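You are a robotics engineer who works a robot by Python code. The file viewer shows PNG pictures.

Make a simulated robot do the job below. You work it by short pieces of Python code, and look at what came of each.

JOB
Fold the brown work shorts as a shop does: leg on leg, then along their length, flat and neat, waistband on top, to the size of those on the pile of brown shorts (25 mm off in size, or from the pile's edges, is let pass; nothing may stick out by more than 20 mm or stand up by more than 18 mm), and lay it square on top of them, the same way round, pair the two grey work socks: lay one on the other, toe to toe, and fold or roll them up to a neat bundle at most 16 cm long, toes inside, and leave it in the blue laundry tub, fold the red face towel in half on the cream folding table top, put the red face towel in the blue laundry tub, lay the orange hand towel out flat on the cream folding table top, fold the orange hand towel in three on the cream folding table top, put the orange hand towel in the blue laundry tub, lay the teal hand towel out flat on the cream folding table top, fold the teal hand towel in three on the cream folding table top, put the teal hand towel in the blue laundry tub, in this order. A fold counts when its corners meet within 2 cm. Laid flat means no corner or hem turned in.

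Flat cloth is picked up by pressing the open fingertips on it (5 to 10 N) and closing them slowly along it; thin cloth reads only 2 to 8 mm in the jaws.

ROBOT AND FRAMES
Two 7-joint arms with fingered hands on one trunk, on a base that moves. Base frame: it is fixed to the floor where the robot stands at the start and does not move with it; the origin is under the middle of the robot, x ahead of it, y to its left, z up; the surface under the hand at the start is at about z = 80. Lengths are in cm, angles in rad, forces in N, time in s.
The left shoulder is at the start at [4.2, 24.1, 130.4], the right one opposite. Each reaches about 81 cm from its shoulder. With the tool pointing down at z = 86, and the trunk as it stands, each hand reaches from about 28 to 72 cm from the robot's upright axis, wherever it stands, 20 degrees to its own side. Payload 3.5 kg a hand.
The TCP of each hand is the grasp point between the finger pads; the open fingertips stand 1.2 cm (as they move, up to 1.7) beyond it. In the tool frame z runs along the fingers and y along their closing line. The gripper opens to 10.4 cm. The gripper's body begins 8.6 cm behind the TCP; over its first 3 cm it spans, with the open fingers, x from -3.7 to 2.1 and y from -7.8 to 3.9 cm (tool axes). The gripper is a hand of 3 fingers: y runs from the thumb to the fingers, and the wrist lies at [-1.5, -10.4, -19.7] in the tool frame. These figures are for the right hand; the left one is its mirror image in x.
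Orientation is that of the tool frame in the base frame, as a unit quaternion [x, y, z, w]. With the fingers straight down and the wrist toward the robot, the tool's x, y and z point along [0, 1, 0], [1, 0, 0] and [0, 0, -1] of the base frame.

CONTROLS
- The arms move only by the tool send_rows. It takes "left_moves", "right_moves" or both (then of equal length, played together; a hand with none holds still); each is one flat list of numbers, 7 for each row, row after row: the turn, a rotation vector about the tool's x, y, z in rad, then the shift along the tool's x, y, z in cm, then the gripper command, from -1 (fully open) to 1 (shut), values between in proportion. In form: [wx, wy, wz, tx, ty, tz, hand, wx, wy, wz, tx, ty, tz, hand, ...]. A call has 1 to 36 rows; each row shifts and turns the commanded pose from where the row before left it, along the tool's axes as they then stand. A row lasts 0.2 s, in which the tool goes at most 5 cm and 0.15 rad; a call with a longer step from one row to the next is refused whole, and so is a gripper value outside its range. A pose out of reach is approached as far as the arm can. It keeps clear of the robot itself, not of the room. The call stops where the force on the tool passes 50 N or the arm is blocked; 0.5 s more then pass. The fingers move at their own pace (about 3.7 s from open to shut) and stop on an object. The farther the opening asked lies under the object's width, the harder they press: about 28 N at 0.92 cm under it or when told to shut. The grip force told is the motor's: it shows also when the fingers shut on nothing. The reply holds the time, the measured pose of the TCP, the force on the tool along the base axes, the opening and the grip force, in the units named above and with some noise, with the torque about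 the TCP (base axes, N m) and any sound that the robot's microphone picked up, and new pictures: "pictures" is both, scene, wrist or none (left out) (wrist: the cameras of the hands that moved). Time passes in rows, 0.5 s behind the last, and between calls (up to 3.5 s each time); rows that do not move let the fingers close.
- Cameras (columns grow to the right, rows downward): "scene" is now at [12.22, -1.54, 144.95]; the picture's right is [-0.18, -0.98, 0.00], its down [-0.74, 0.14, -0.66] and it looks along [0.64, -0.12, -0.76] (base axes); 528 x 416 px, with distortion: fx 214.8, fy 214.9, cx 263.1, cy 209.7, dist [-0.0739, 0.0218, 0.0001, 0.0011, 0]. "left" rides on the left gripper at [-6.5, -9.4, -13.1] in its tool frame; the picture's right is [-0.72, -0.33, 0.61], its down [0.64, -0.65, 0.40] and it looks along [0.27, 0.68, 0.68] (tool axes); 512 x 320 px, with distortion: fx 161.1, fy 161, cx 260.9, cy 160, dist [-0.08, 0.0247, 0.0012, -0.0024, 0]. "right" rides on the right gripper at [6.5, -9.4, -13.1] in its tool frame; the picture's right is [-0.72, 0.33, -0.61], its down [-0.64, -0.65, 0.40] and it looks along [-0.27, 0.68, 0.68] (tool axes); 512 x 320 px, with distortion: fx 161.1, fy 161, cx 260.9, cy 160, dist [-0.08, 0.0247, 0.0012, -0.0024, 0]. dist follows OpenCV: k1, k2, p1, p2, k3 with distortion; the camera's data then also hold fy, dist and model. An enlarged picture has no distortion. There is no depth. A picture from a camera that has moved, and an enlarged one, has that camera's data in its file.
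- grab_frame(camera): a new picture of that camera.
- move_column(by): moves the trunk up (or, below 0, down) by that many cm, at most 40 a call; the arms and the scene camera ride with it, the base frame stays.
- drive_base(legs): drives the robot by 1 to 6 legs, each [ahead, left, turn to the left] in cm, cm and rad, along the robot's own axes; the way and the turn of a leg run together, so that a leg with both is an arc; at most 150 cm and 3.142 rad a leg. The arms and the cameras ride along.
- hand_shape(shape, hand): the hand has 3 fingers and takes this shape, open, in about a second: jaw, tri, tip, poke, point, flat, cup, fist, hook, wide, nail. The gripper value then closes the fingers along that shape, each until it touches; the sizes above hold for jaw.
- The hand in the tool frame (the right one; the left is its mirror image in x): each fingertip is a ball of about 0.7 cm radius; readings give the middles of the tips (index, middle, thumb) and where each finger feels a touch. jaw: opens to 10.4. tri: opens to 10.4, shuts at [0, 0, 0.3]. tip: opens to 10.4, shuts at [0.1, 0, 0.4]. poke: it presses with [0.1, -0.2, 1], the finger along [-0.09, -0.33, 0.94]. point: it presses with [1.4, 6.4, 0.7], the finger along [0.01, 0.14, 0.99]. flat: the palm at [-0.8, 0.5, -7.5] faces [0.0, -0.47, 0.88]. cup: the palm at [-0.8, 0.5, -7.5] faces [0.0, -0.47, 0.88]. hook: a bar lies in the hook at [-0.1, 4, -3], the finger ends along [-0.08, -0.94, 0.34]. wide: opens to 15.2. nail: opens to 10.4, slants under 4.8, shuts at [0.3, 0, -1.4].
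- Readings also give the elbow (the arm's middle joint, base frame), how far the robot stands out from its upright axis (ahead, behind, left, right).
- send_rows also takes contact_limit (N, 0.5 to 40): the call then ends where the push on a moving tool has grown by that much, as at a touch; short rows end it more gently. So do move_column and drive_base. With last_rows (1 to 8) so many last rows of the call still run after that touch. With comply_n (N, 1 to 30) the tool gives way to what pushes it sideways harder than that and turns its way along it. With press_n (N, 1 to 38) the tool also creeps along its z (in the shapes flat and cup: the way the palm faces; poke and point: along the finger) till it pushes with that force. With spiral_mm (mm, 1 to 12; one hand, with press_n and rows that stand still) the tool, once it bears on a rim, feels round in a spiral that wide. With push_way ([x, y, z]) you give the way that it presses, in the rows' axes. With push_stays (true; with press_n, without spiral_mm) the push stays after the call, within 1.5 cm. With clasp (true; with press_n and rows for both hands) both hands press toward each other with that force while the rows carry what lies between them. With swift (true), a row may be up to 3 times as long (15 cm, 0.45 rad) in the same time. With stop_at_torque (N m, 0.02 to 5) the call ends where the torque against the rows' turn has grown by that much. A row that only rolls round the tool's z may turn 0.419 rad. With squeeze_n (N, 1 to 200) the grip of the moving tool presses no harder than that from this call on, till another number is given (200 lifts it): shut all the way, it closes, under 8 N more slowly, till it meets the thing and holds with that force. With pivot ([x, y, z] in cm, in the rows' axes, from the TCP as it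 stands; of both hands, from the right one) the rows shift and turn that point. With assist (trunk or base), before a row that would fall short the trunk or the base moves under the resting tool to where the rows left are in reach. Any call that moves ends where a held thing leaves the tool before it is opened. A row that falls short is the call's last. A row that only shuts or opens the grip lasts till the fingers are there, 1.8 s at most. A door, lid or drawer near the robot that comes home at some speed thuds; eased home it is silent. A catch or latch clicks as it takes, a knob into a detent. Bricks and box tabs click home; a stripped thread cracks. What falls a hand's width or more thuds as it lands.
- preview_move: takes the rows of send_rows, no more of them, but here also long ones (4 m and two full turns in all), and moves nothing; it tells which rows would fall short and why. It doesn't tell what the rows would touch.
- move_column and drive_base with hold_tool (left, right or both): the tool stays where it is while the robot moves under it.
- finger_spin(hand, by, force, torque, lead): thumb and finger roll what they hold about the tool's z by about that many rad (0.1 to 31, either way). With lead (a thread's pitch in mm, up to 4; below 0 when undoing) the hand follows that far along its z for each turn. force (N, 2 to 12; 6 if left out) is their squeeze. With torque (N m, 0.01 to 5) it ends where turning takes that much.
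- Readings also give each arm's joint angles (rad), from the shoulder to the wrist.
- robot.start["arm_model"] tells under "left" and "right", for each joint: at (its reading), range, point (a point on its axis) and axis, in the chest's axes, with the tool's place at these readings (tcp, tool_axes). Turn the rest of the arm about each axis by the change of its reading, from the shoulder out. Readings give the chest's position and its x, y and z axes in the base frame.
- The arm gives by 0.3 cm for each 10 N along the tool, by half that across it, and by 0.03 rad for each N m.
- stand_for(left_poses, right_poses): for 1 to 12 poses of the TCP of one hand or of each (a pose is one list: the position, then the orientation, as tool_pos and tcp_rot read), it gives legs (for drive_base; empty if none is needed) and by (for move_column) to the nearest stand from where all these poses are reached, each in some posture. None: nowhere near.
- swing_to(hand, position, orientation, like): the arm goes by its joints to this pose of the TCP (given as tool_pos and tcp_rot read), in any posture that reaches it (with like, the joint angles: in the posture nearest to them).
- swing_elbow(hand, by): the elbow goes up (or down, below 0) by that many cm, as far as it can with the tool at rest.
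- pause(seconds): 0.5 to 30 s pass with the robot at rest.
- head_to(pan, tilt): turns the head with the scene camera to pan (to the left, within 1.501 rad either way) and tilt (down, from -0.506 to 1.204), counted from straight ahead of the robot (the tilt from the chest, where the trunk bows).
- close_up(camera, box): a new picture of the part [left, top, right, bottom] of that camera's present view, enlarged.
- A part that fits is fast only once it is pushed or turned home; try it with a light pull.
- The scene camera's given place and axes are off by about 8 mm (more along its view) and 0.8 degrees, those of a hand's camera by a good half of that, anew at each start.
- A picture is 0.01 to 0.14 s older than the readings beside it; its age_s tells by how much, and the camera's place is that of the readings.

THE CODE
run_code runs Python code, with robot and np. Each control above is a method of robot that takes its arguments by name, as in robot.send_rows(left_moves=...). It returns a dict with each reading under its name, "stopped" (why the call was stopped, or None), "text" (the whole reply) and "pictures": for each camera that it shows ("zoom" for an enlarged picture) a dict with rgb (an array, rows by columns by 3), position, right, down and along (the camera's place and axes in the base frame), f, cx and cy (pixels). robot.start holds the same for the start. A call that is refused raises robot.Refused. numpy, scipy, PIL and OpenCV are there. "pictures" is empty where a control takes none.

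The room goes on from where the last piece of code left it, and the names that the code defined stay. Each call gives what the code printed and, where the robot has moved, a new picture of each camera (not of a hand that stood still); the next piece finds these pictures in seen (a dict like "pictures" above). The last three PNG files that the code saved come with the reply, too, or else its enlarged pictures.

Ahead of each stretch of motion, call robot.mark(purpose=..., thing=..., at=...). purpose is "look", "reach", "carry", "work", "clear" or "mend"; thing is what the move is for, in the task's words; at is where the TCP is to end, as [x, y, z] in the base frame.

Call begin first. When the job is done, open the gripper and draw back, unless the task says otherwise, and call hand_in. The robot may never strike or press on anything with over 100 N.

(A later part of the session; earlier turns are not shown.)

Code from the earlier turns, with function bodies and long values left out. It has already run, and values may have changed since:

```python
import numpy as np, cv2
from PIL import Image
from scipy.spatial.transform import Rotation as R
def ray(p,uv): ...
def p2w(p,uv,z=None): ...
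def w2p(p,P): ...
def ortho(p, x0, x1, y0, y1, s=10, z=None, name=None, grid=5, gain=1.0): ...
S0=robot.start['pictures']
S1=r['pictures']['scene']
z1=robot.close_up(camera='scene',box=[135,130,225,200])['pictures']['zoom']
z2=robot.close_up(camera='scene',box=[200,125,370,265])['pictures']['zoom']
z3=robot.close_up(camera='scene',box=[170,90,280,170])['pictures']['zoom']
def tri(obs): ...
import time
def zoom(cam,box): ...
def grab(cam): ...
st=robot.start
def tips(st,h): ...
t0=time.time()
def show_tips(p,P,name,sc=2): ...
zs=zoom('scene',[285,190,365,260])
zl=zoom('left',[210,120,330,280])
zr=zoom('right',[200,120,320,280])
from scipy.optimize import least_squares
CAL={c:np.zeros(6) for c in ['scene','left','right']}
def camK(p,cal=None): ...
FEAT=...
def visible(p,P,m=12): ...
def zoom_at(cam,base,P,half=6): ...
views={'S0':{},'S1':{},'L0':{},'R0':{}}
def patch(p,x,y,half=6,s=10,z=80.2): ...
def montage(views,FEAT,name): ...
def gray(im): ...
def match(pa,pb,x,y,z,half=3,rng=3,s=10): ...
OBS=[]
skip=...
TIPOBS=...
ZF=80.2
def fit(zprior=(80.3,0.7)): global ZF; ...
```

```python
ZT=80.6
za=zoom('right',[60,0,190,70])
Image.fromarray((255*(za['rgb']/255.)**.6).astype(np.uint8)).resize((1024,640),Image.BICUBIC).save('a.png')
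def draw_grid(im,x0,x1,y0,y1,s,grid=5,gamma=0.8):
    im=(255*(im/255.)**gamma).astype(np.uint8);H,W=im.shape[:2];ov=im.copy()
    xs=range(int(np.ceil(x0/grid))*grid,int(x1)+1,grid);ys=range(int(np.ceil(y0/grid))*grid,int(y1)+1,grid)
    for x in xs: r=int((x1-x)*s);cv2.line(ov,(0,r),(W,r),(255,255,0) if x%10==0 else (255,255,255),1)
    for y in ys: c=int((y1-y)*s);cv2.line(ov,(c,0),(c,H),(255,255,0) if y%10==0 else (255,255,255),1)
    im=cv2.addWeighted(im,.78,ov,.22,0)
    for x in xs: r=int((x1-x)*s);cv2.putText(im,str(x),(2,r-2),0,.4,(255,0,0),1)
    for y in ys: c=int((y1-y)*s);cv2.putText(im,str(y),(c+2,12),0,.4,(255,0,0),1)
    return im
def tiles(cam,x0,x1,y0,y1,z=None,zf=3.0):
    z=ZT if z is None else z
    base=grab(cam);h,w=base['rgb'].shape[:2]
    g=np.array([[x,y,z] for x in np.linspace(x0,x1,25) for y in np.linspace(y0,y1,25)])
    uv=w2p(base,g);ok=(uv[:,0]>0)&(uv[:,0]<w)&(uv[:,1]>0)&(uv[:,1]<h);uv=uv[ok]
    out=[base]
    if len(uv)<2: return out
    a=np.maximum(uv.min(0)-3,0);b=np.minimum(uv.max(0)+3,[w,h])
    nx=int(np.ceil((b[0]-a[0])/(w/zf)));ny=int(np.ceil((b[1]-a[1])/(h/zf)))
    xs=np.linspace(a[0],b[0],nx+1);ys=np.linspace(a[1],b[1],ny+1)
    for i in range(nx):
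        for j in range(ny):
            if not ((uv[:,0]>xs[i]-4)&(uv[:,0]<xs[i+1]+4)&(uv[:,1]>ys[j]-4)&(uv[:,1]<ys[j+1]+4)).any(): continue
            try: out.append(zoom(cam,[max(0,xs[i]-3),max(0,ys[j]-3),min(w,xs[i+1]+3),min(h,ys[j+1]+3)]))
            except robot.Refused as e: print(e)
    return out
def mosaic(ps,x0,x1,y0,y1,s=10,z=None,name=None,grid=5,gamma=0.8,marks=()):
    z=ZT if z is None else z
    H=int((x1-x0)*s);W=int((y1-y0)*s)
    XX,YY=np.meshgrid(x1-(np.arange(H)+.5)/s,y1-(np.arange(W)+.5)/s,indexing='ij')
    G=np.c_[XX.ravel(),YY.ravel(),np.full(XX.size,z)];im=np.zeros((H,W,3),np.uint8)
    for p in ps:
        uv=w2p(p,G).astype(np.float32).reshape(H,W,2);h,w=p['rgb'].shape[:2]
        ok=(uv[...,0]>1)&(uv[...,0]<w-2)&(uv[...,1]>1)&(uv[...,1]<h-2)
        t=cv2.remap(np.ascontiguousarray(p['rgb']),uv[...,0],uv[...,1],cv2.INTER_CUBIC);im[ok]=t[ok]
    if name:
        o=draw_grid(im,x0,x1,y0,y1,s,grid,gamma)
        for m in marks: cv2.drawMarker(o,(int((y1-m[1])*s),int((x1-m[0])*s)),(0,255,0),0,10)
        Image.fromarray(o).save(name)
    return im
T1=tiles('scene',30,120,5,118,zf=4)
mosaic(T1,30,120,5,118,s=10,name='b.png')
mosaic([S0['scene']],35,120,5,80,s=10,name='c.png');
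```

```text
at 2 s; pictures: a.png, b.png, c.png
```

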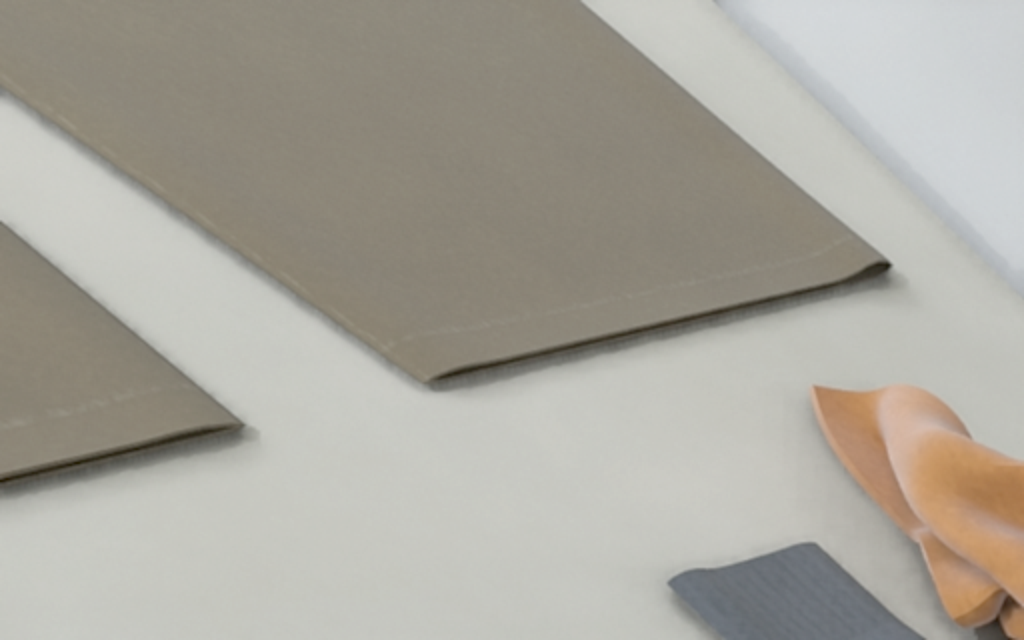

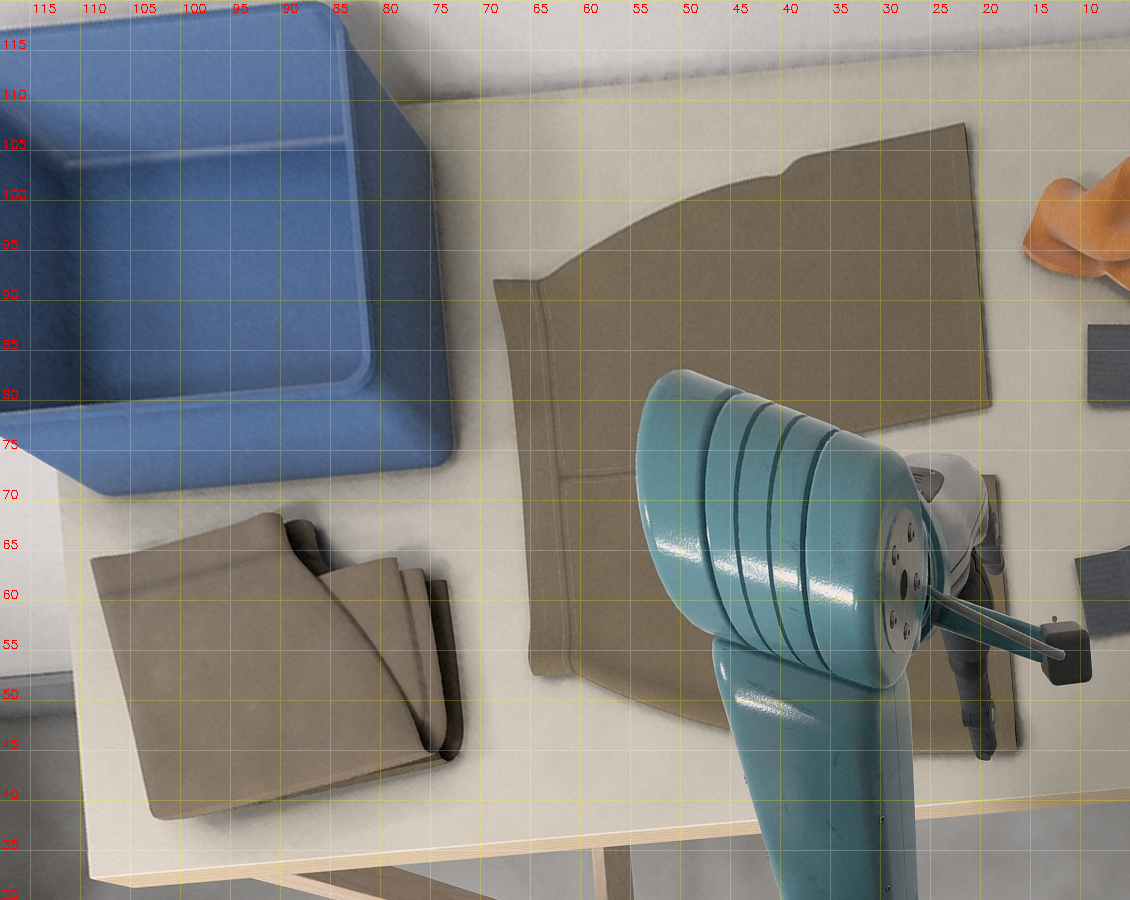

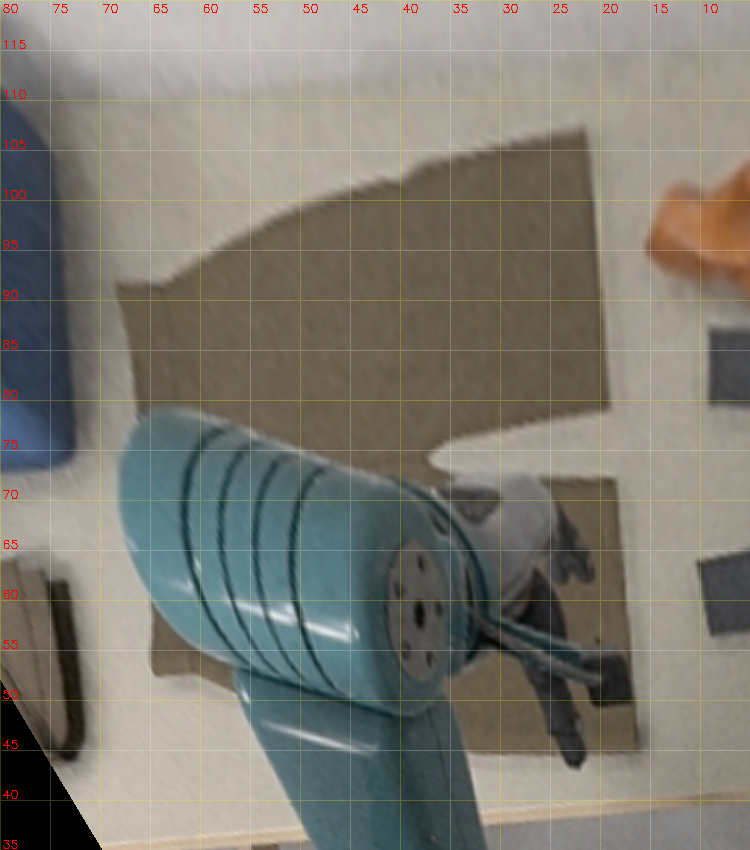

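```python
from scipy.spatial.transform import Slerp
from scipy.interpolate import PchipInterpolator, CubicSpline
ST=dict(robot.start)
def upd(r):
    for k,v in r.items():
        if k not in('pictures',): ST[k]=v
    for c,p in r.get('pictures',{}).items(): p['cam']=c
    return r
def brief(r=None,h=('left','right')):
    s=ST
    print('t',s['time_s'],'stopped:',s['stopped'],'base',s['robot x, y, heading'],'chest',s['chest position'])
    for a in h:
        print(' ',a,'pos',s[a+'_tool_pos'],'ypr',np.round(ypr(pose(a)[1]),1),'F',s[a+'_contact_force'],'open',s[a+'_opening'],'grip',s[a+'_grasp_force'],'q',np.round(s[a+'_joint angles'],2),'elb',s[a+'_elbow'])
    known=('time_s','left_','right_','trunk travel','robot x','stands out','chest ','head pan')
    ex=[l for l in s['text'].split('\n') if not l.startswith(known) or 'touch' in l]
    if ex: print('  >>',' | '.join(ex))
R0=R.from_matrix(np.array([[0,1,0],[1,0,0],[0,0,-1.]]))
def ori(yaw=0,pitch=0,roll=0):
    # degrees; pitch>0: fingers point forward (toward the side of the fingers); roll about the closing line, >0: tips to the left
    return R.from_euler('ZYX',[yaw,-pitch,roll],degrees=True)*R0
def ypr(Rt):
    a=(Rt*R0.inv()).as_euler('ZYX',degrees=True);return np.array([a[0],-a[1],a[2]])
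def pose(h): return np.array(ST[h+'_tool_pos'],float),R.from_quat(ST[h+'_tcp_rot'])
def gcmd(op): return float(np.clip(1-2*op/10.4,-1,1))
GR={'left':10.4,'right':10.4}   # commanded opening
def rows_from(h,seq,start=None):
    p,Rt=start or pose(h);out=[]
    for P,Q,op in seq:
        w=(Rt.inv()*Q).as_rotvec();t=Rt.inv().apply(np.array(P)-p)
        out.append(list(w)+list(t)+[gcmd(op)]);p=np.array(P,float);Rt=Q
    return np.array(out)
def plan(way,v=3.5,w=0.12,ease=True,start=None,nmin=2):
    # way: {hand:[(pos,rot,opening),...]} equal numbers of waypoints; smooth path, shared timing
    hs=list(way);n=len(way[hs[0]]);D={}
    for h in hs:
        p,Q=(start[h][:2] if start else pose(h));P=[p];Qs=[Q];O=[start[h][2] if start else GR[h]]
        for a,b,c in way[h]:
            P.append(P[-1] if a is None else np.array(a,float));Qs.append(Qs[-1] if b is None else b);O.append(O[-1] if c is None else c)
        D[h]=(np.array(P),R.concatenate(Qs),np.array(O,float))
    seg=np.full(n,1e-2)
    for h in hs:
        P,Qs,O=D[h]
        seg=np.maximum.reduce([seg,np.linalg.norm(np.diff(P,axis=0),axis=1)/v,(Qs[:-1].inv()*Qs[1:]).magnitude()/w,np.abs(np.diff(O))/0.56])
    T=np.r_[0,np.cumsum(seg)]
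    N=max(nmin,int(np.ceil(T[-1]+(2 if ease else 0))))
    while True:
        if ease:
            sp=np.minimum(1,np.minimum(np.arange(N)+1,N-np.arange(N))/3.);u=np.cumsum(sp)/sp.sum()*T[-1]
        else: u=(np.arange(N)+1)/N*T[-1]
        u=np.clip(u,0,T[-1]);out={};ok=True
        for h in hs:
            P,Qs,O=D[h];PP=PchipInterpolator(T,P)(u);QQ=Slerp(T,Qs)(u);OO=np.interp(u,T,O)
            out[h]=[(PP[i],QQ[i],OO[i]) for i in range(N)]
            rr=rows_from(h,out[h],(P[0],Qs[0]))
            if np.linalg.norm(rr[:,3:6],axis=1).max()>min(4.9,v*1.3) or np.linalg.norm(rr[:,:3],axis=1).max()>0.148: ok=False
        if ok: return out
        N+=1
def preview(seqs):
    kw={}
    for h,s in seqs.items():
        if len(s)>36: s=[s[i] for i in np.linspace(0,len(s)-1,36).round().astype(int)]
        kw[h+'_moves']=[float(x) for x in rows_from(h,s).ravel()]
    r=robot.preview_move(**kw);print('preview:',r['text']);return r
def run(seqs,quiet=False,**kw):
    n=len(next(iter(seqs.values())));k=int(np.ceil(n/36));cut=np.linspace(0,n,k+1).round().astype(int)
    for a,b in zip(cut[:-1],cut[1:]):
        args={h+'_moves':[float(x) for x in rows_from(h,s[a:b]).ravel()] for h,s in seqs.items()}
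        r=upd(robot.send_rows(**args,**kw))
        for h,s in seqs.items(): GR[h]=s[b-1][2]
        if r['stopped']: break
    if not quiet: brief(h=list(seqs))
    return r
# kinematics
AM=robot.start['arm_model']
def fk(h,q):
    m=AM[h];Rm=np.eye(3);t=np.zeros(3);pts=[]
    for i in range(7):
        a=np.array(m['axis'][i]);a=a/np.linalg.norm(a);c=np.array(m['point'][i]);pts.append(Rm@c+t)
        Ri=cv2.Rodrigues(a*(q[i]-m['at'][i]))[0];t=t+Rm@(c-Ri@c);Rm=Rm@Ri
    return Rm@np.array(m['tcp'])+t,Rm@np.array(m['tool_axes']).T,np.array(pts)
def chest_rel():
    x,y,th=ST['robot x, y, heading'];Rz=R.from_euler('z',th).as_matrix()
    return Rz.T@(np.array(ST['chest position'])-[x,y,0]),Rz.T@np.array(ST['chest axes']).T
def chest_at(base,dz=0):
    c,A=chest_rel();Rz=R.from_euler('z',base[2]).as_matrix()
    return Rz@c+[base[0],base[1],dz],Rz@A
def ik(h,P,Q,base=None,dz=0,q0=None,reg=0.05):
    c,A=chest_at(base if base is not None else ST['robot x, y, heading'],dz)
    p=A.T@(np.array(P)-c);M=A.T@Q.as_matrix();lim=np.array(AM[h]['range'])
    q0=np.clip(np.array(ST[h+'_joint angles'] if q0 is None else q0),lim[:,0]+.021,lim[:,1]-.021)
    def res(q):
        a,B,_=fk(h,q);return np.r_[a-p,30*cv2.Rodrigues(M.T@B)[0].ravel(),reg*(q-q0)]
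    o=least_squares(res,q0,bounds=(lim[:,0]+.02,lim[:,1]-.02),max_nfev=60)
    pts=fk(h,o.x)[2]@A.T+c
    return o.x,np.linalg.norm(o.fun[:6]),pts
for base,dz in [((28,43,.33),-10),((28,43,.2),-10),((25,43,.33),-15),((30,42,.3),-10),((30,42,.3),0)]:
    for h,P,Q in [('left',[89,66.3,81.3],ori(4)),('right',[104.5,24,81.3],ori(8))]:
        q,e,pts=ik(h,P,Q,base,dz);print(base,dz,h,q,round(e,2),pts[3])
for xr in (104.5,103.5,102):
    r=robot.stand_for(left_poses=[[89,66.3,81.3]+list(ori(4).as_quat())],right_poses=[[xr,24,81.3]+list(ori(8).as_quat())]);print(xr,r['legs'],r['by'])
```

```text
(28, 43, 0.33) -10 left [ 1.04 -0.25 -0.3   0.49  0.03 -0.84  0.14] 0.0 [ 51.02  67.61 106.36]
(28, 43, 0.33) -10 right [ 1.06  0.42 -0.42  0.45  0.59 -0.78 -0.02] 0.0 [ 67.18  19.23 107.46]
(28, 43, 0.2) -10 left [ 0.89  0.02 -0.53  0.9   0.21 -1.02  0.31] 0.0 [ 50.83  71.33 101.66]
(28, 43, 0.2) -10 right [ 1.21  0.23 -0.57  0.2   0.68 -0.65 -0.09] 1.99 [ 65.64  20.72 110.45]
(25, 43, 0.33) -15 left [ 1.3  -0.26 -0.79  0.2   0.55 -0.75  0.2 ] 0.72 [ 50.52  67.11 107.91]
(25, 43, 0.33) -15 right [ 1.28  0.37 -0.41  0.2   0.6  -0.76 -0.14] 0.84 [ 66.25  21.37 107.93]
(30, 42, 0.3) -10 left [ 0.86 -0.15 -0.33  0.86  0.05 -1.01  0.14] 0.0 [ 50.52  67.98 101.49]
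(30, 42, 0.3) -10 right [ 0.96  0.43 -0.43  0.69  0.53 -0.87  0.11] 0.0 [ 67.03  16.48 104.94]
(30, 42, 0.3) 0 left [ 1.02 -0.19 -0.64  0.2   0.32 -0.49  0.21] 1.01 [ 53.15  66.66 115.28]
(30, 42, 0.3) 0 right [ 1.02  0.3  -0.5   0.2   0.69 -0.47 -0.09] 2.23 [ 67.63  20.74 115.5 ]
104.5 [[30.0, 45.0, 0.0], [0.0, 0.0, 0.262]] -10.0
103.5 [[30.0, 37.5, 0.0], [0.0, 0.0, 0.262]] -10.0
102 [[30.0, 37.5, 0.0], [0.0, 0.0, 0.262]] -10.0
at 2 s; pictures: scene
```

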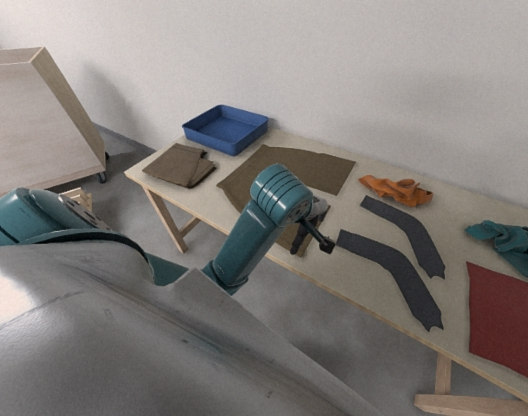

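```python
robot.mark(purpose='reach',thing='brown work shorts',at=[89,66.3,81.3])
upd(robot.move_column(by=-10));brief();print(ST['chest axes'],ST['stands out'],ST['trunk travel left (down, up)'])
for base in [(29,43,.3),(28,43,.3),(27,43,.3)]:
    for h,P,Q in [('left',[89,66.3,81.3],ori(4)),('right',[104.5,24,81.3],ori(8))]:
        q,e,pts=ik(h,P,Q,base);print(base,h,q,round(e,2),pts[3])
```

```text
t 3.3 stopped: None base [-0.02, -0.02, -0.003] chest [4.57, 0.01, 120.47]
  left pos [38.43, 14.24, 94.18] ypr [ 0.  -0.2  0. ] F [0.0, 0.0, -0.2] open 10.37 grip 0.0 q [ 0.25 -0.09 -0.35  2.5  -0.27 -2.01  0.15] elb [12.9, 20.4, 90.8]
  right pos [49.27, -28.25, 101.5] ypr [-0.2  0.2 -0.1] F [-0.1, 0.1, 0.7] open 10.36 grip 0.0 q [ 0.75  0.72 -0.28  2.15  0.7  -1.82  0.58] elb [22.4, -43.3, 103.0]
[[0.9918, 0.0, -0.1279], [0.0, 1.0, 0.0], [0.1279, 0.0, 0.9918]] [57.0, 24.0, 30.0, 51.0] [-29.9, 45.5]
(29, 43, 0.3) left [ 0.84 -0.21 -0.25  0.98 -0.05 -1.07  0.1 ] 0.0 [50.53 67.65 99.87]
(29, 43, 0.3) right [ 0.93  0.45 -0.29  0.83  0.47 -0.95  0.08] 0.0 [ 66.77  16.75 102.95]
(28, 43, 0.3) left [ 0.89 -0.22 -0.24  0.89 -0.05 -1.03  0.11] 0.0 [ 50.51  67.7  101.  ]
(28, 43, 0.3) right [ 1.    0.46 -0.41  0.72  0.56 -0.88  0.09] 0.0 [ 66.9   16.99 104.58]
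(27, 43, 0.3) left [ 0.95 -0.23 -0.23  0.78 -0.05 -0.98  0.11] 0.0 [ 50.53  67.66 102.33]
(27, 43, 0.3) right [ 1.07  0.43 -0.41  0.58  0.57 -0.83  0.02] 0.0 [ 66.95  18.38 106.01]
at 3 s; pictures: scene, right, left
```

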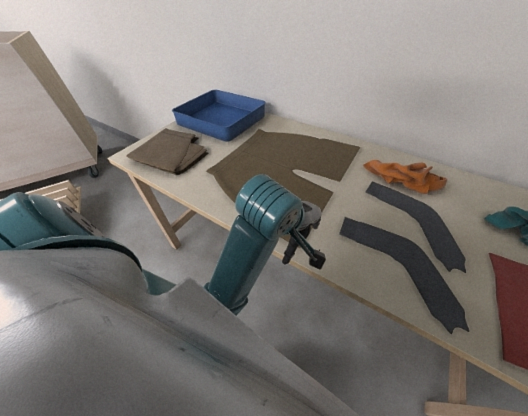

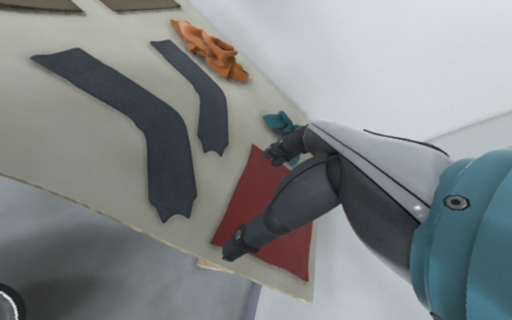

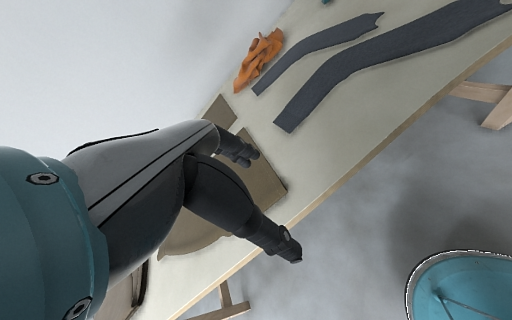

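```python
T2=tiles('scene',30,120,-40,118,zf=4)
TL2=tiles('left',40,112,-30,70,zf=3);TR2=tiles('right',45,112,-68,25,zf=3)
def drive_to(x,y,th,via=(),**kw):
    legs=[];cx,cy,ct=ST['robot x, y, heading']
    for X,Y,T in list(via)+[(x,y,th)]:
        d=R.from_euler('z',-ct).apply([X-cx,Y-cy,0])[:2];a=T-ct
        if abs(a)>1e-4:
            V=np.array([[np.sin(a),np.cos(a)-1],[1-np.cos(a),np.sin(a)]])/a;d=np.linalg.solve(V,d)
        legs.append([float(d[0]),float(d[1]),float(a)]);cx,cy,ct=X,Y,T
    r=upd(robot.drive_base(legs=legs,**kw));print('legs',np.round(legs,3).tolist());brief();return r
r=drive_to(22,42,0.3)
mosaic(T2,30,120,5,118,s=10,name='b.png');
```

```text
legs [[28.102, 38.446, 0.303]]
t 6.4 stopped: None base [22.18, 41.77, 0.301] chest [26.69, 43.28, 120.47]
  left pos [54.67, 66.96, 94.11] ypr [17.4 -0.2  0. ] F [0.2, 0.6, 0.1] open 10.37 grip 0.0 q [ 0.25 -0.09 -0.35  2.5  -0.27 -2.01  0.15] elb [28.5, 65.2, 90.8]
  right pos [77.75, 29.71, 101.39] ypr [17.4  0.1 -0.1] F [-0.1, 0.0, 0.3] open 10.37 grip 0.0 q [ 0.75  0.72 -0.28  2.15  0.7  -1.82  0.58] elb [56.6, 7.3, 103.0]
at 6 s; pictures: scene, right, left, b.png
```

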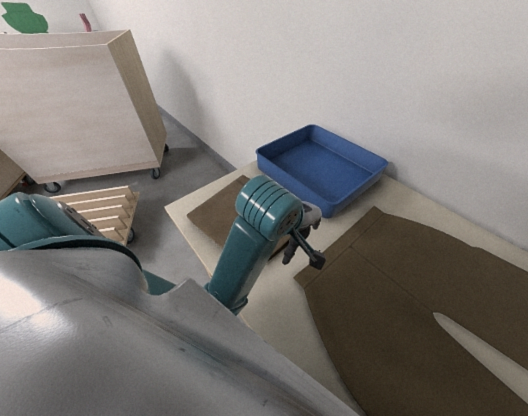

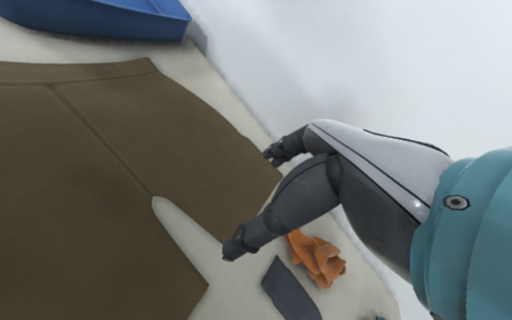

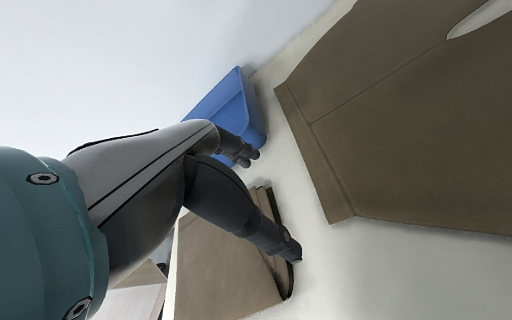

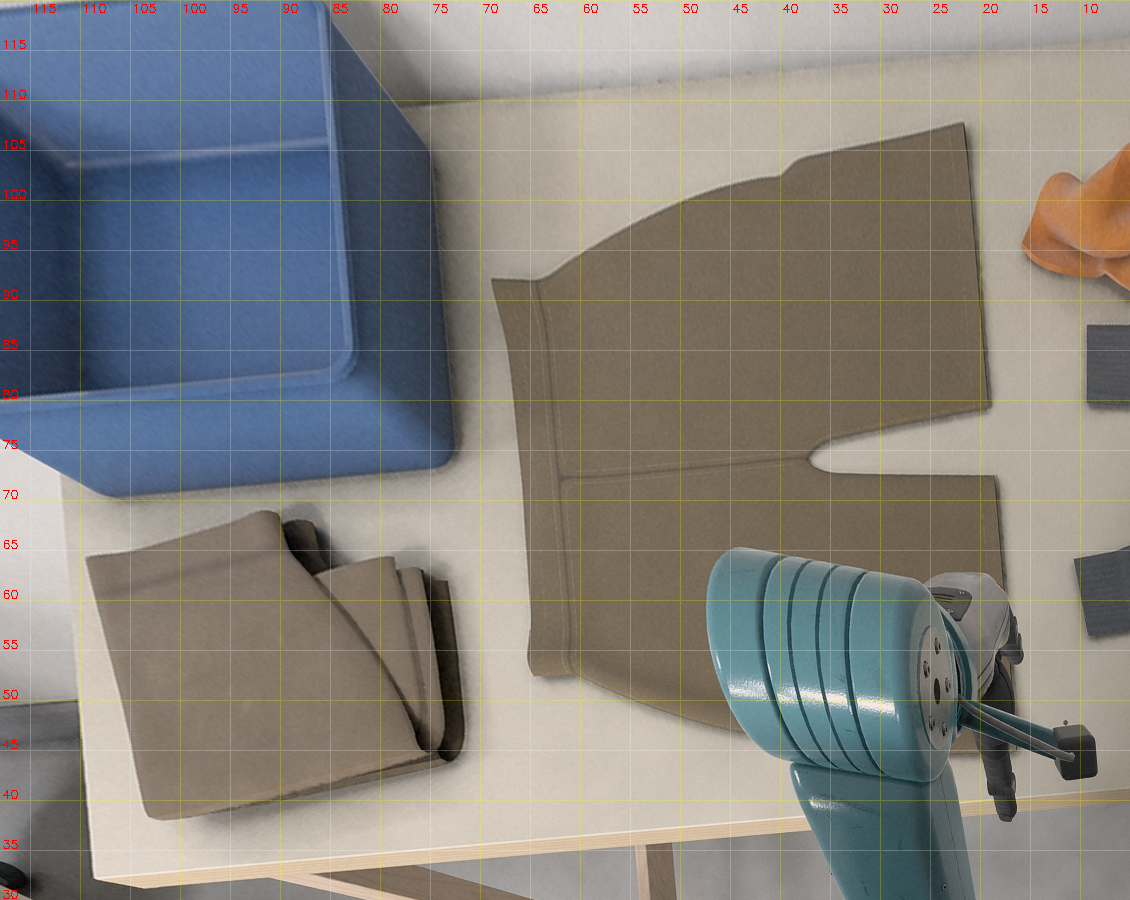

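```python
T3=tiles('scene',30,112,25,112,zf=3);TL3=tiles('left',40,112,25,100,zf=3);TR3=tiles('right',55,112,-15,80,zf=3)
def best(ps,P,m=25):
    b=None;bs=-1e9
    for p in ps:
        uv=w2p(p,P)[0];h,w=p['rgb'].shape[:2];d=min(uv[0],uv[1],w-uv[0],h-uv[1])
        sc=min(d/p['f'],0.06)*100+(2 if 'dist' not in p else 0)
        if d>3 and sc>bs: b,bs=p,sc
    return b
F2={'wF':(92,68.6),'wN':(52.5,65),'crotch':(74.3,37),'hF':(107.6,21.6),'hFi':(79.4,19),'hNi':(72.4,18.3),'sBf':(87.5,9.3),'sBn':(79.5,9.3),'sAf':(64,10.5),'sAn':(56.5,9),'fly':(72.2,62),'bump':(103,39.5),'redFL':(77.5,-31),'redNL':(48.5,-33.5),'toeA':(48,-24),'tabL':(32,109)}
VV={'T1':T1,'T2':T2,'T3':T3,'TL2':TL2,'TL3':TL3,'TR2':TR2,'TR3':TR3}
rows=[]
for v,ps in VV.items():
    row=[]
    for n,(x,y) in F2.items():
        im=mosaic(ps,x-5,x+5,y-5,y+5,s=9.6).copy()
        cv2.putText(im,v+n,(1,9),0,.35,(255,0,0),1);cv2.drawMarker(im,(48,48),(255,255,0),0,6);row.append(np.pad(im,((1,1),(1,1),(0,0))))
    rows.append(np.hstack(row))
Image.fromarray(np.vstack(rows)).save('m.png')
zp=zoom('left',[150,165,330,320]);Image.fromarray((255*(zp['rgb']/255.)**.7).astype(np.uint8)).resize((1024,640),Image.BICUBIC).save('a.png')
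```

```text
at 6 s; pictures: m.png, a.png
```

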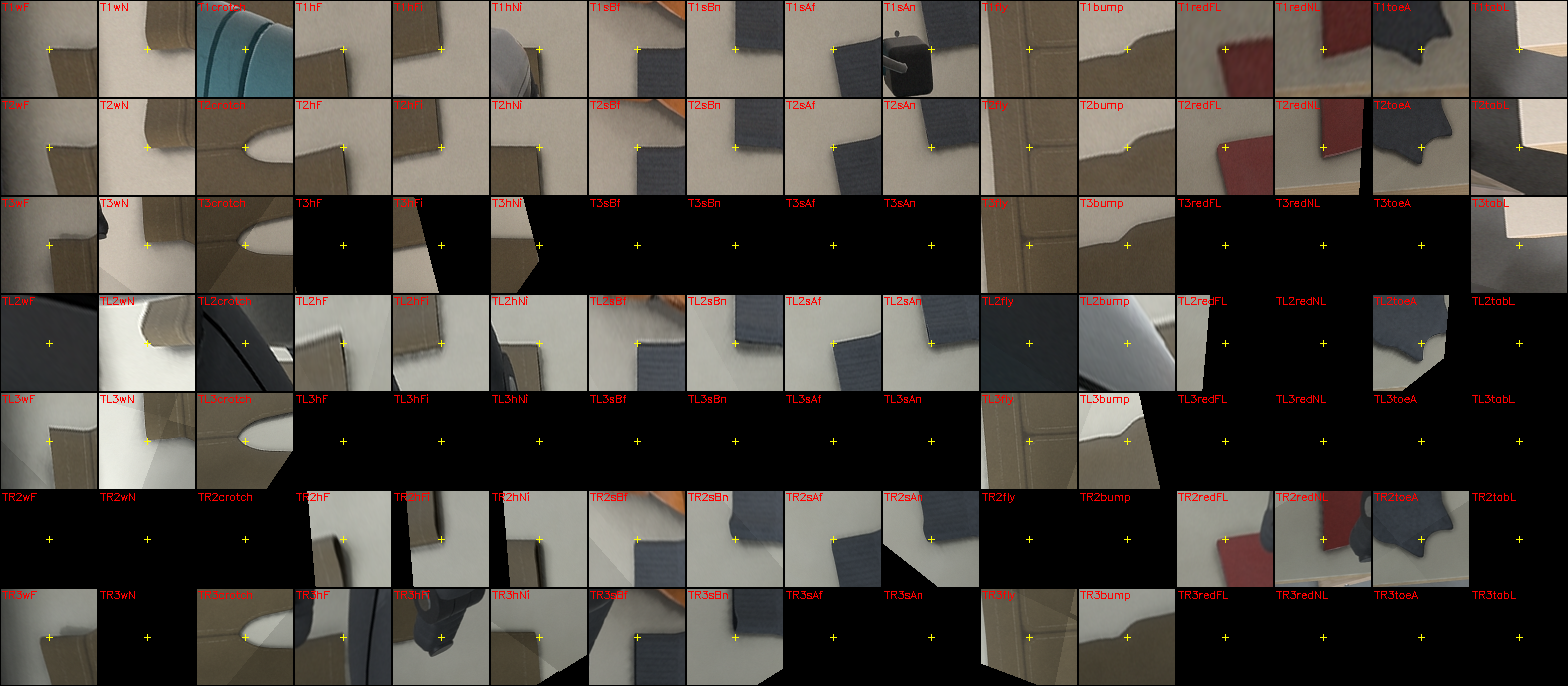

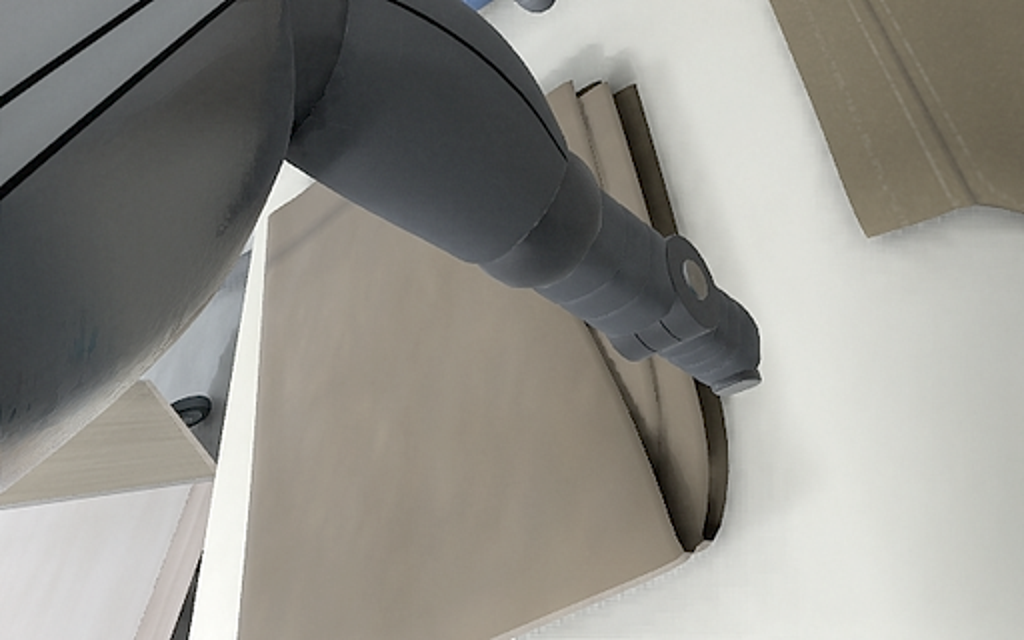

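```python
use={'wF':['T2','T1','T3','TR3'],'wN':['T2','T1','T3','TL3'],'crotch':['T2','T3','TL3','TR3'],'hFi':['T2','T1','TL2'],'hNi':['T2','TL2','TR2','TR3'],'sBf':['T2','T1','TL2','TR2','TR3'],'sAf':['T2','T1','TL2','TR2'],'sAn':['T2','TL2','TR2'],'fly':['T2','T1','T3','TL3','TR3'],'bump':['T2','T1','T3','TR3'],'redFL':['T2','TR2'],'toeA':['T2','TR2']}
for n,vs in use.items():
    x,y=F2[n];P=[x,y,80.6];ref=best(VV[vs[0]],P);OBS.append(('2'+n,ref,w2p(ref,P)[0]))
    for v in vs[1:]:
        p=best(VV[v],P);X,sc=match(ref,p,x,y,80.6,half=2,rng=2);print(n,v,X[:2]-[x,y],round(sc,2),end=' | ')
        if sc>0.85: OBS.append(('2'+n,p,w2p(p,X)[0]))
    print()
fit()
for n in use:
    X,e=tri([(p,uv) for m,p,uv in OBS if m=='2'+n]);print(n,X,e)
a=mosaic(T2,30,72,65,112,s=12,z=84,name='a.png');b=mosaic(T3,30,72,65,112,s=12,z=84,name='b.png');c=mosaic(TL3,30,72,65,112,s=12,z=84,name='c.png')
Image.fromarray(np.hstack([np.array(Image.open(n)) for n in('a.png','b.png','c.png')])).save('m.png')
import os
for n in('a.png','b.png','c.png'): os.remove(n)
```

```text
wF T1 [ 0.  -0.1] 0.99 | wF T3 [ 0.7 -0.1] 0.94 | wF TR3 [0.  0.8] 0.99 | 
wN T1 [-0.4 -0.4] 0.99 | wN T3 [-0.1  0. ] 0.99 | wN TL3 [-0.1 -0.1] 0.99 | 
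crotch T3 [0.4 0. ] 0.96 | crotch TL3 [ 0.3 -0.2] 0.96 | crotch TR3 [ 0.4 -0.5] 0.98 | 
hFi T1 [0.1 0. ] 1.0 | hFi TL2 [-0.6  0.1] 0.99 | 
hNi TL2 [-0.3  0. ] 1.0 | hNi TR2 [-0.2 -0.2] 0.98 | hNi TR3 [0.6 0.4] 1.0 | 
sBf T1 [ 0.  -0.1] 1.0 | sBf TL2 [ 0.  -0.1] 1.0 | sBf TR2 [-0.2  0.2] 1.0 | sBf TR3 [0.4 0.4] 1.0 | 
sAf T1 [ 0.1 -0.1] 1.0 | sAf TL2 [-0.2 -0.1] 1.0 | sAf TR2 [-0.2  0. ] 1.0 | 
sAn TL2 [-0.3 -0.1] 1.0 | sAn TR2 [-0.1  0.2] 0.99 | 
fly T1 [0.1 0. ] 0.97 | fly T3 [0.6 0.7] 0.97 | fly TL3 [0.6 0.5] 0.97 | fly TR3 [0.3 0.6] 0.96 | 
bump T1 [0.1 0. ] 1.0 | bump T3 [1.  0.5] 1.0 | bump TR3 [0.6 0.5] 1.0 | 
redFL TR2 [-0.4  0. ] 1.0 | 
toeA TR2 [ 0.1 -0.1] 0.91 | 
[[ 0.11 -0.74 -0.1  -0.36  0.88 -0.87]
 [ 0.57  0.43 -0.52 -0.14  0.08  0.82]
 [-0.22  0.32  0.03 -0.08 -0.03  0.3 ]] 80.18592423509214 rms 0.9834209353950085 
sd [0.17 0.19 0.13 0.17 0.15 0.14 0.21 0.24 0.17 0.07 0.07 0.2  0.26 0.3  0.12 0.08 0.07 0.21 0.18]
wF [91.81 68.31 81.23] [0.15, 0.1, 0.17, 0.11]
wN [52.53 65.07 80.48] [0.19, 0.17, 0.11, 0.08]
crotch [74.86 36.91 80.29] [0.34, 0.07, 0.04, 0.42]
hFi [80.82 19.37 79.54] [0.07, 0.09, 0.16]
hNi [73.22 18.51 79.92] [0.03, 0.05, 0.05, 0.06]
sBf [88.15  9.33 80.24] [0.0, 0.09, 0.09, 0.12, 0.09]
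sAf [64.4  10.51 80.21] [0.04, 0.09, 0.05, 0.03]
sAn [56.75  9.05 80.27] [0.01, 0.12, 0.12]
fly [73.02 62.71 80.21] [0.08, 0.12, 0.09, 0.11, 0.09]
bump [104.37  39.94  80.12] [0.07, 0.06, 0.12, 0.02]
redFL [ 78.25 -31.47  79.81] [0.08, 0.08]
toeA [ 48.44 -24.27  79.82] [0.06, 0.06]
at 6 s; pictures: m.png
```

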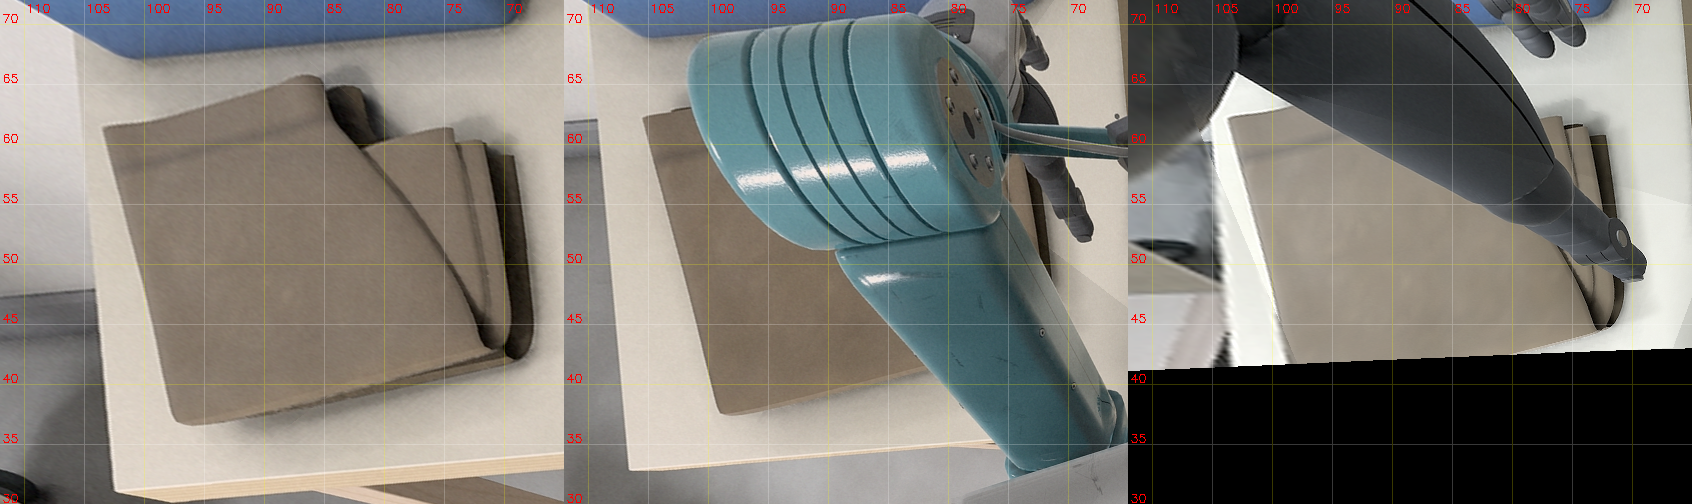

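```python
ZT=80.0
ims=[]
for z in (88,):
    for ps in (T2,T3,TR3):
        ims.append(draw_grid(mosaic(ps,62,115,60,115,s=9,z=z),62,115,60,115,9))
Image.fromarray(np.hstack(ims)).save('m.png')
ims=[draw_grid(mosaic(ps,96,114,14,32,s=25,z=80.3),96,114,14,32,25,grid=2) for ps in (T1,T2,TR3)]
Image.fromarray(np.hstack(ims)).save('a.png')
```

```text
at 6 s; pictures: m.png, a.png
```

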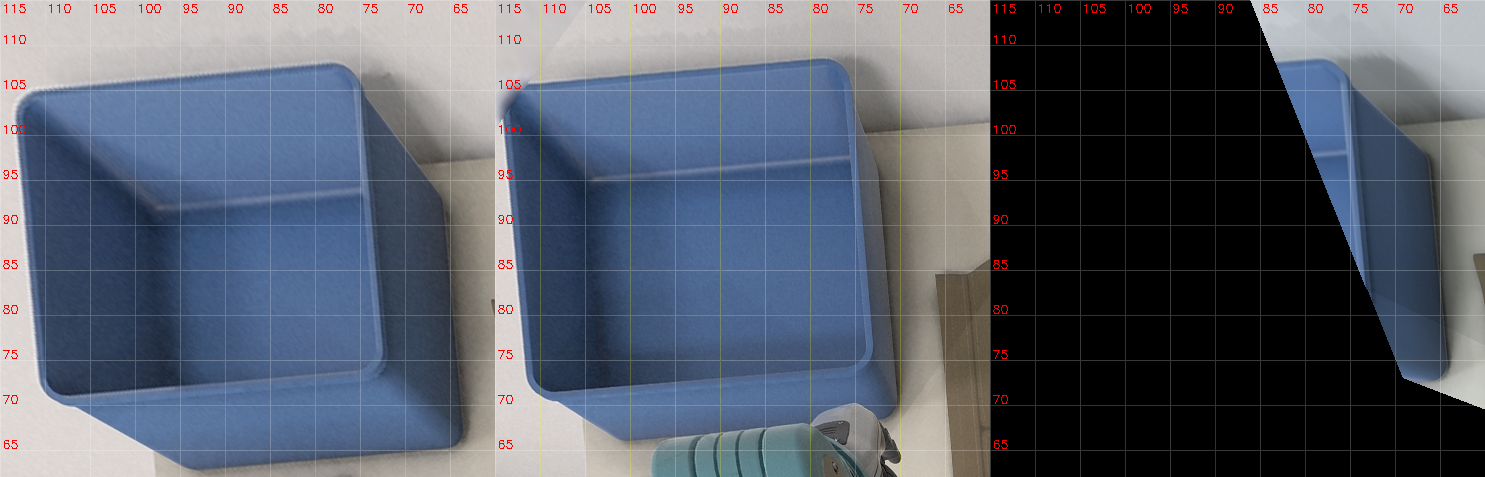

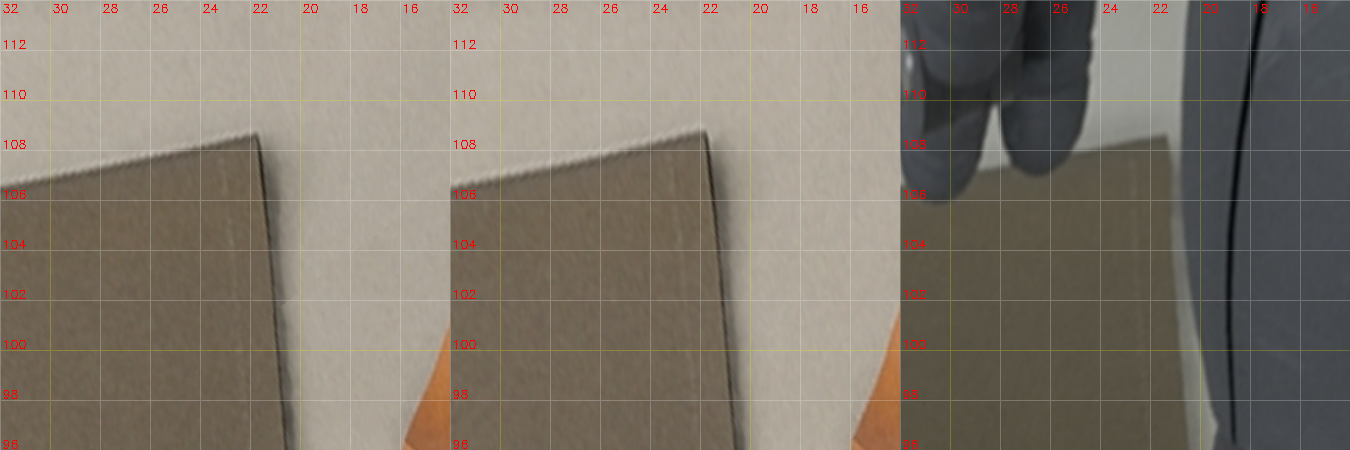

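```python
robot.mark(purpose='reach',thing='brown work shorts',at=[87.4,65.6,81.5])
upd(robot.head_to(pan=-0.3,tilt=0.9))
drive_to(27.7,43,0.3)
sq=plan({'left':[([78,65,93],ori(7),7.5),([87.3,65.6,85],ori(4),6.5)],'right':[([97,25.5,95],ori(10),7.5),([103.4,24.2,85],ori(8),6.5)]},v=3.5)
preview(sq)
```

```text
legs [[5.609, -0.482, -0.001]]
t 9.5 stopped: None base [27.63, 43.13, 0.309] chest [32.13, 44.47, 120.47]
  left pos [60.12, 68.15, 94.13] ypr [17.4 -0.2  0. ] F [-0.2, 0.1, 0.2] open 10.37 grip 0.1 q [ 0.25 -0.09 -0.35  2.5  -0.27 -2.01  0.15] elb [34.0, 66.4, 90.8]
  right pos [83.2, 30.91, 101.41] ypr [17.2  0.1 -0.1] F [-0.3, -0.1, 0.2] open 10.37 grip 0.1 q [ 0.75  0.72 -0.28  2.15  0.7  -1.82  0.58] elb [62.1, 8.5, 103.0]
preview: every row is in reach
left fingertips at the last pose, as now bent (base frame): [[93.2, 65.4, 84.7], [93.1, 67.1, 84.6], [81.4, 65.2, 84.8]]
right fingertips at the last pose, as now bent (base frame): [[109.1, 25.7, 84.7], [109.5, 24.0, 84.6], [97.6, 23.4, 84.8]]
at 9 s; pictures: scene, right, left
```

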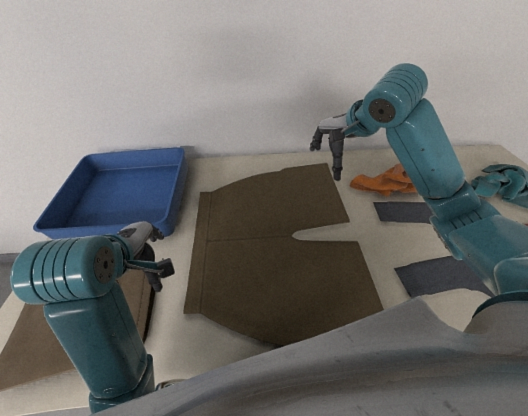

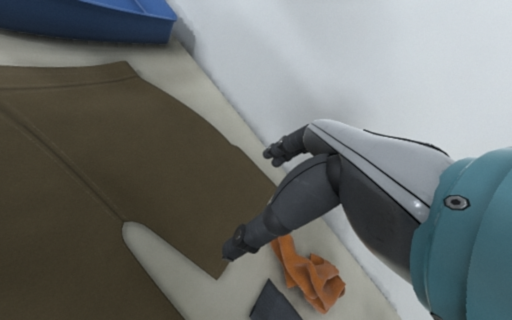

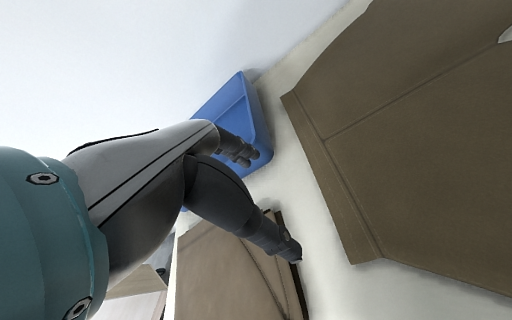

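```python
T4=tiles('scene',42,115,10,75,zf=3)
mosaic(T4,40,116,8,78,s=12,z=80.3,name='a.png')
r=run(sq)
for h in('left','right'): print(h,ST[h+'_fingertips'],tips(ST,h))
```

```text
t 12.1 stopped: None base [27.66, 43.13, 0.309] chest [32.21, 44.49, 120.46]
  left pos [87.3, 65.64, 85.02] ypr [ 4.  -0.1  0.1] F [-0.2, 0.3, 0.4] open 6.73 grip 0.0 q [ 0.98  0.04 -0.75  1.12  0.3  -1.17  0.45] elb [50.1, 74.4, 101.9]
  right pos [103.46, 24.26, 84.94] ypr [ 8.3  0.2 -0. ] F [0.1, 0.6, 0.2] open 6.59 grip 0.1 q [ 0.95  0.52 -0.38  0.95  0.53 -1.03  0.15] elb [65.9, 15.2, 104.0]
  >> left joints allow a turn about the tool's z of: [0.873, -1.047] | right joints allow a turn about the tool's z of: [1.047, -0.524]
left [[-0.58, 3.98, 0.38], [1.14, 4.12, 0.43], [0.01, -3.99, 0.25]] [[91.31 65.34 84.63]
 [91.33 67.06 84.59]
 [83.32 65.37 84.78]]
right [[0.57, 3.9, 0.35], [-1.12, 3.88, 0.38], [0.01, -4.0, 0.31]] [[107.24  25.39  84.6 ]
 [107.46  23.71  84.57]
 [ 99.5   23.69  84.62]]
at 12 s; pictures: scene, right, left, a.png
```

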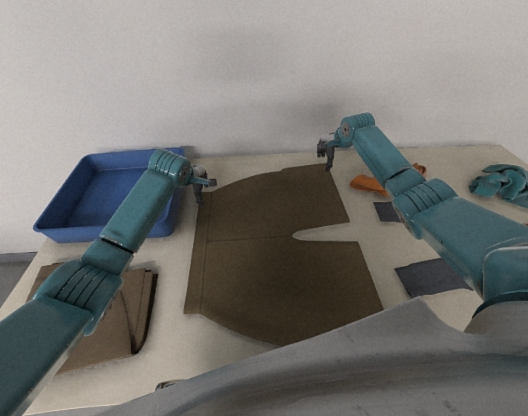

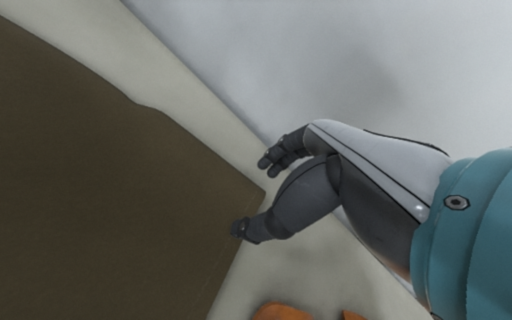

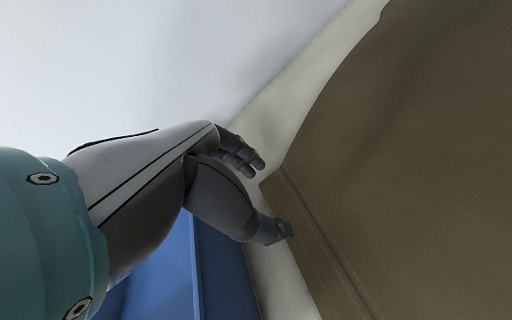

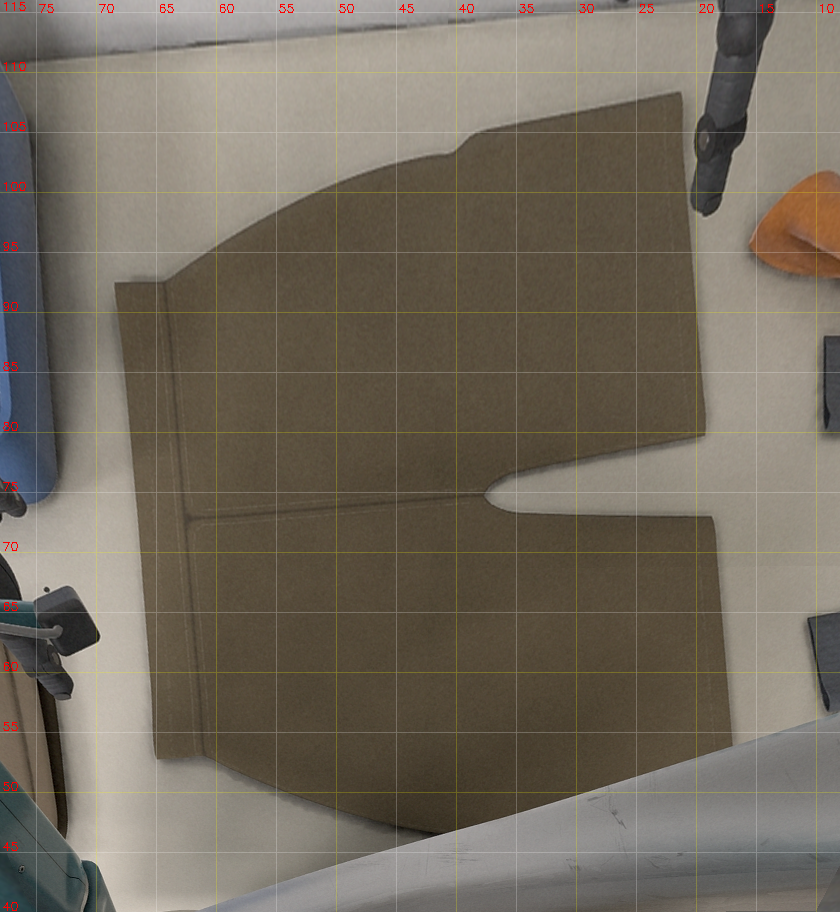

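```python
def handview(h,half=9,z=80.4,s=25,c=None,extra=(),zf=3):
    P=tips(ST,h);c=P.mean(0) if c is None else c
    x0,x1,y0,y1=round(c[0]-half),round(c[0]+half),round(c[1]-half),round(c[1]+half)
    ps=tiles(h,x0,x1,y0,y1,z=z,zf=zf);im=draw_grid(mosaic(ps,x0,x1,y0,y1,s=s,z=z),x0,x1,y0,y1,s,grid=2,gamma=.65)
    for X in list(P): cv2.circle(im,(int((y1-X[1])*s),int((x1-X[0])*s)),int(.7*s),(0,255,0),1)
    for X in extra: cv2.drawMarker(im,(int((y1-X[1])*s),int((x1-X[0])*s)),(255,0,255),0,12)
    return im
def save(ims,name):
    H=max(i.shape[0] for i in ims);Image.fromarray(np.hstack([np.pad(i,((0,H-i.shape[0]),(0,4),(0,0))) for i in ims])).save(name)
save([handview('left',z=80.8),handview('right',z=80.6)],'a.png')
```

```text
at 12 s; pictures: a.png
```

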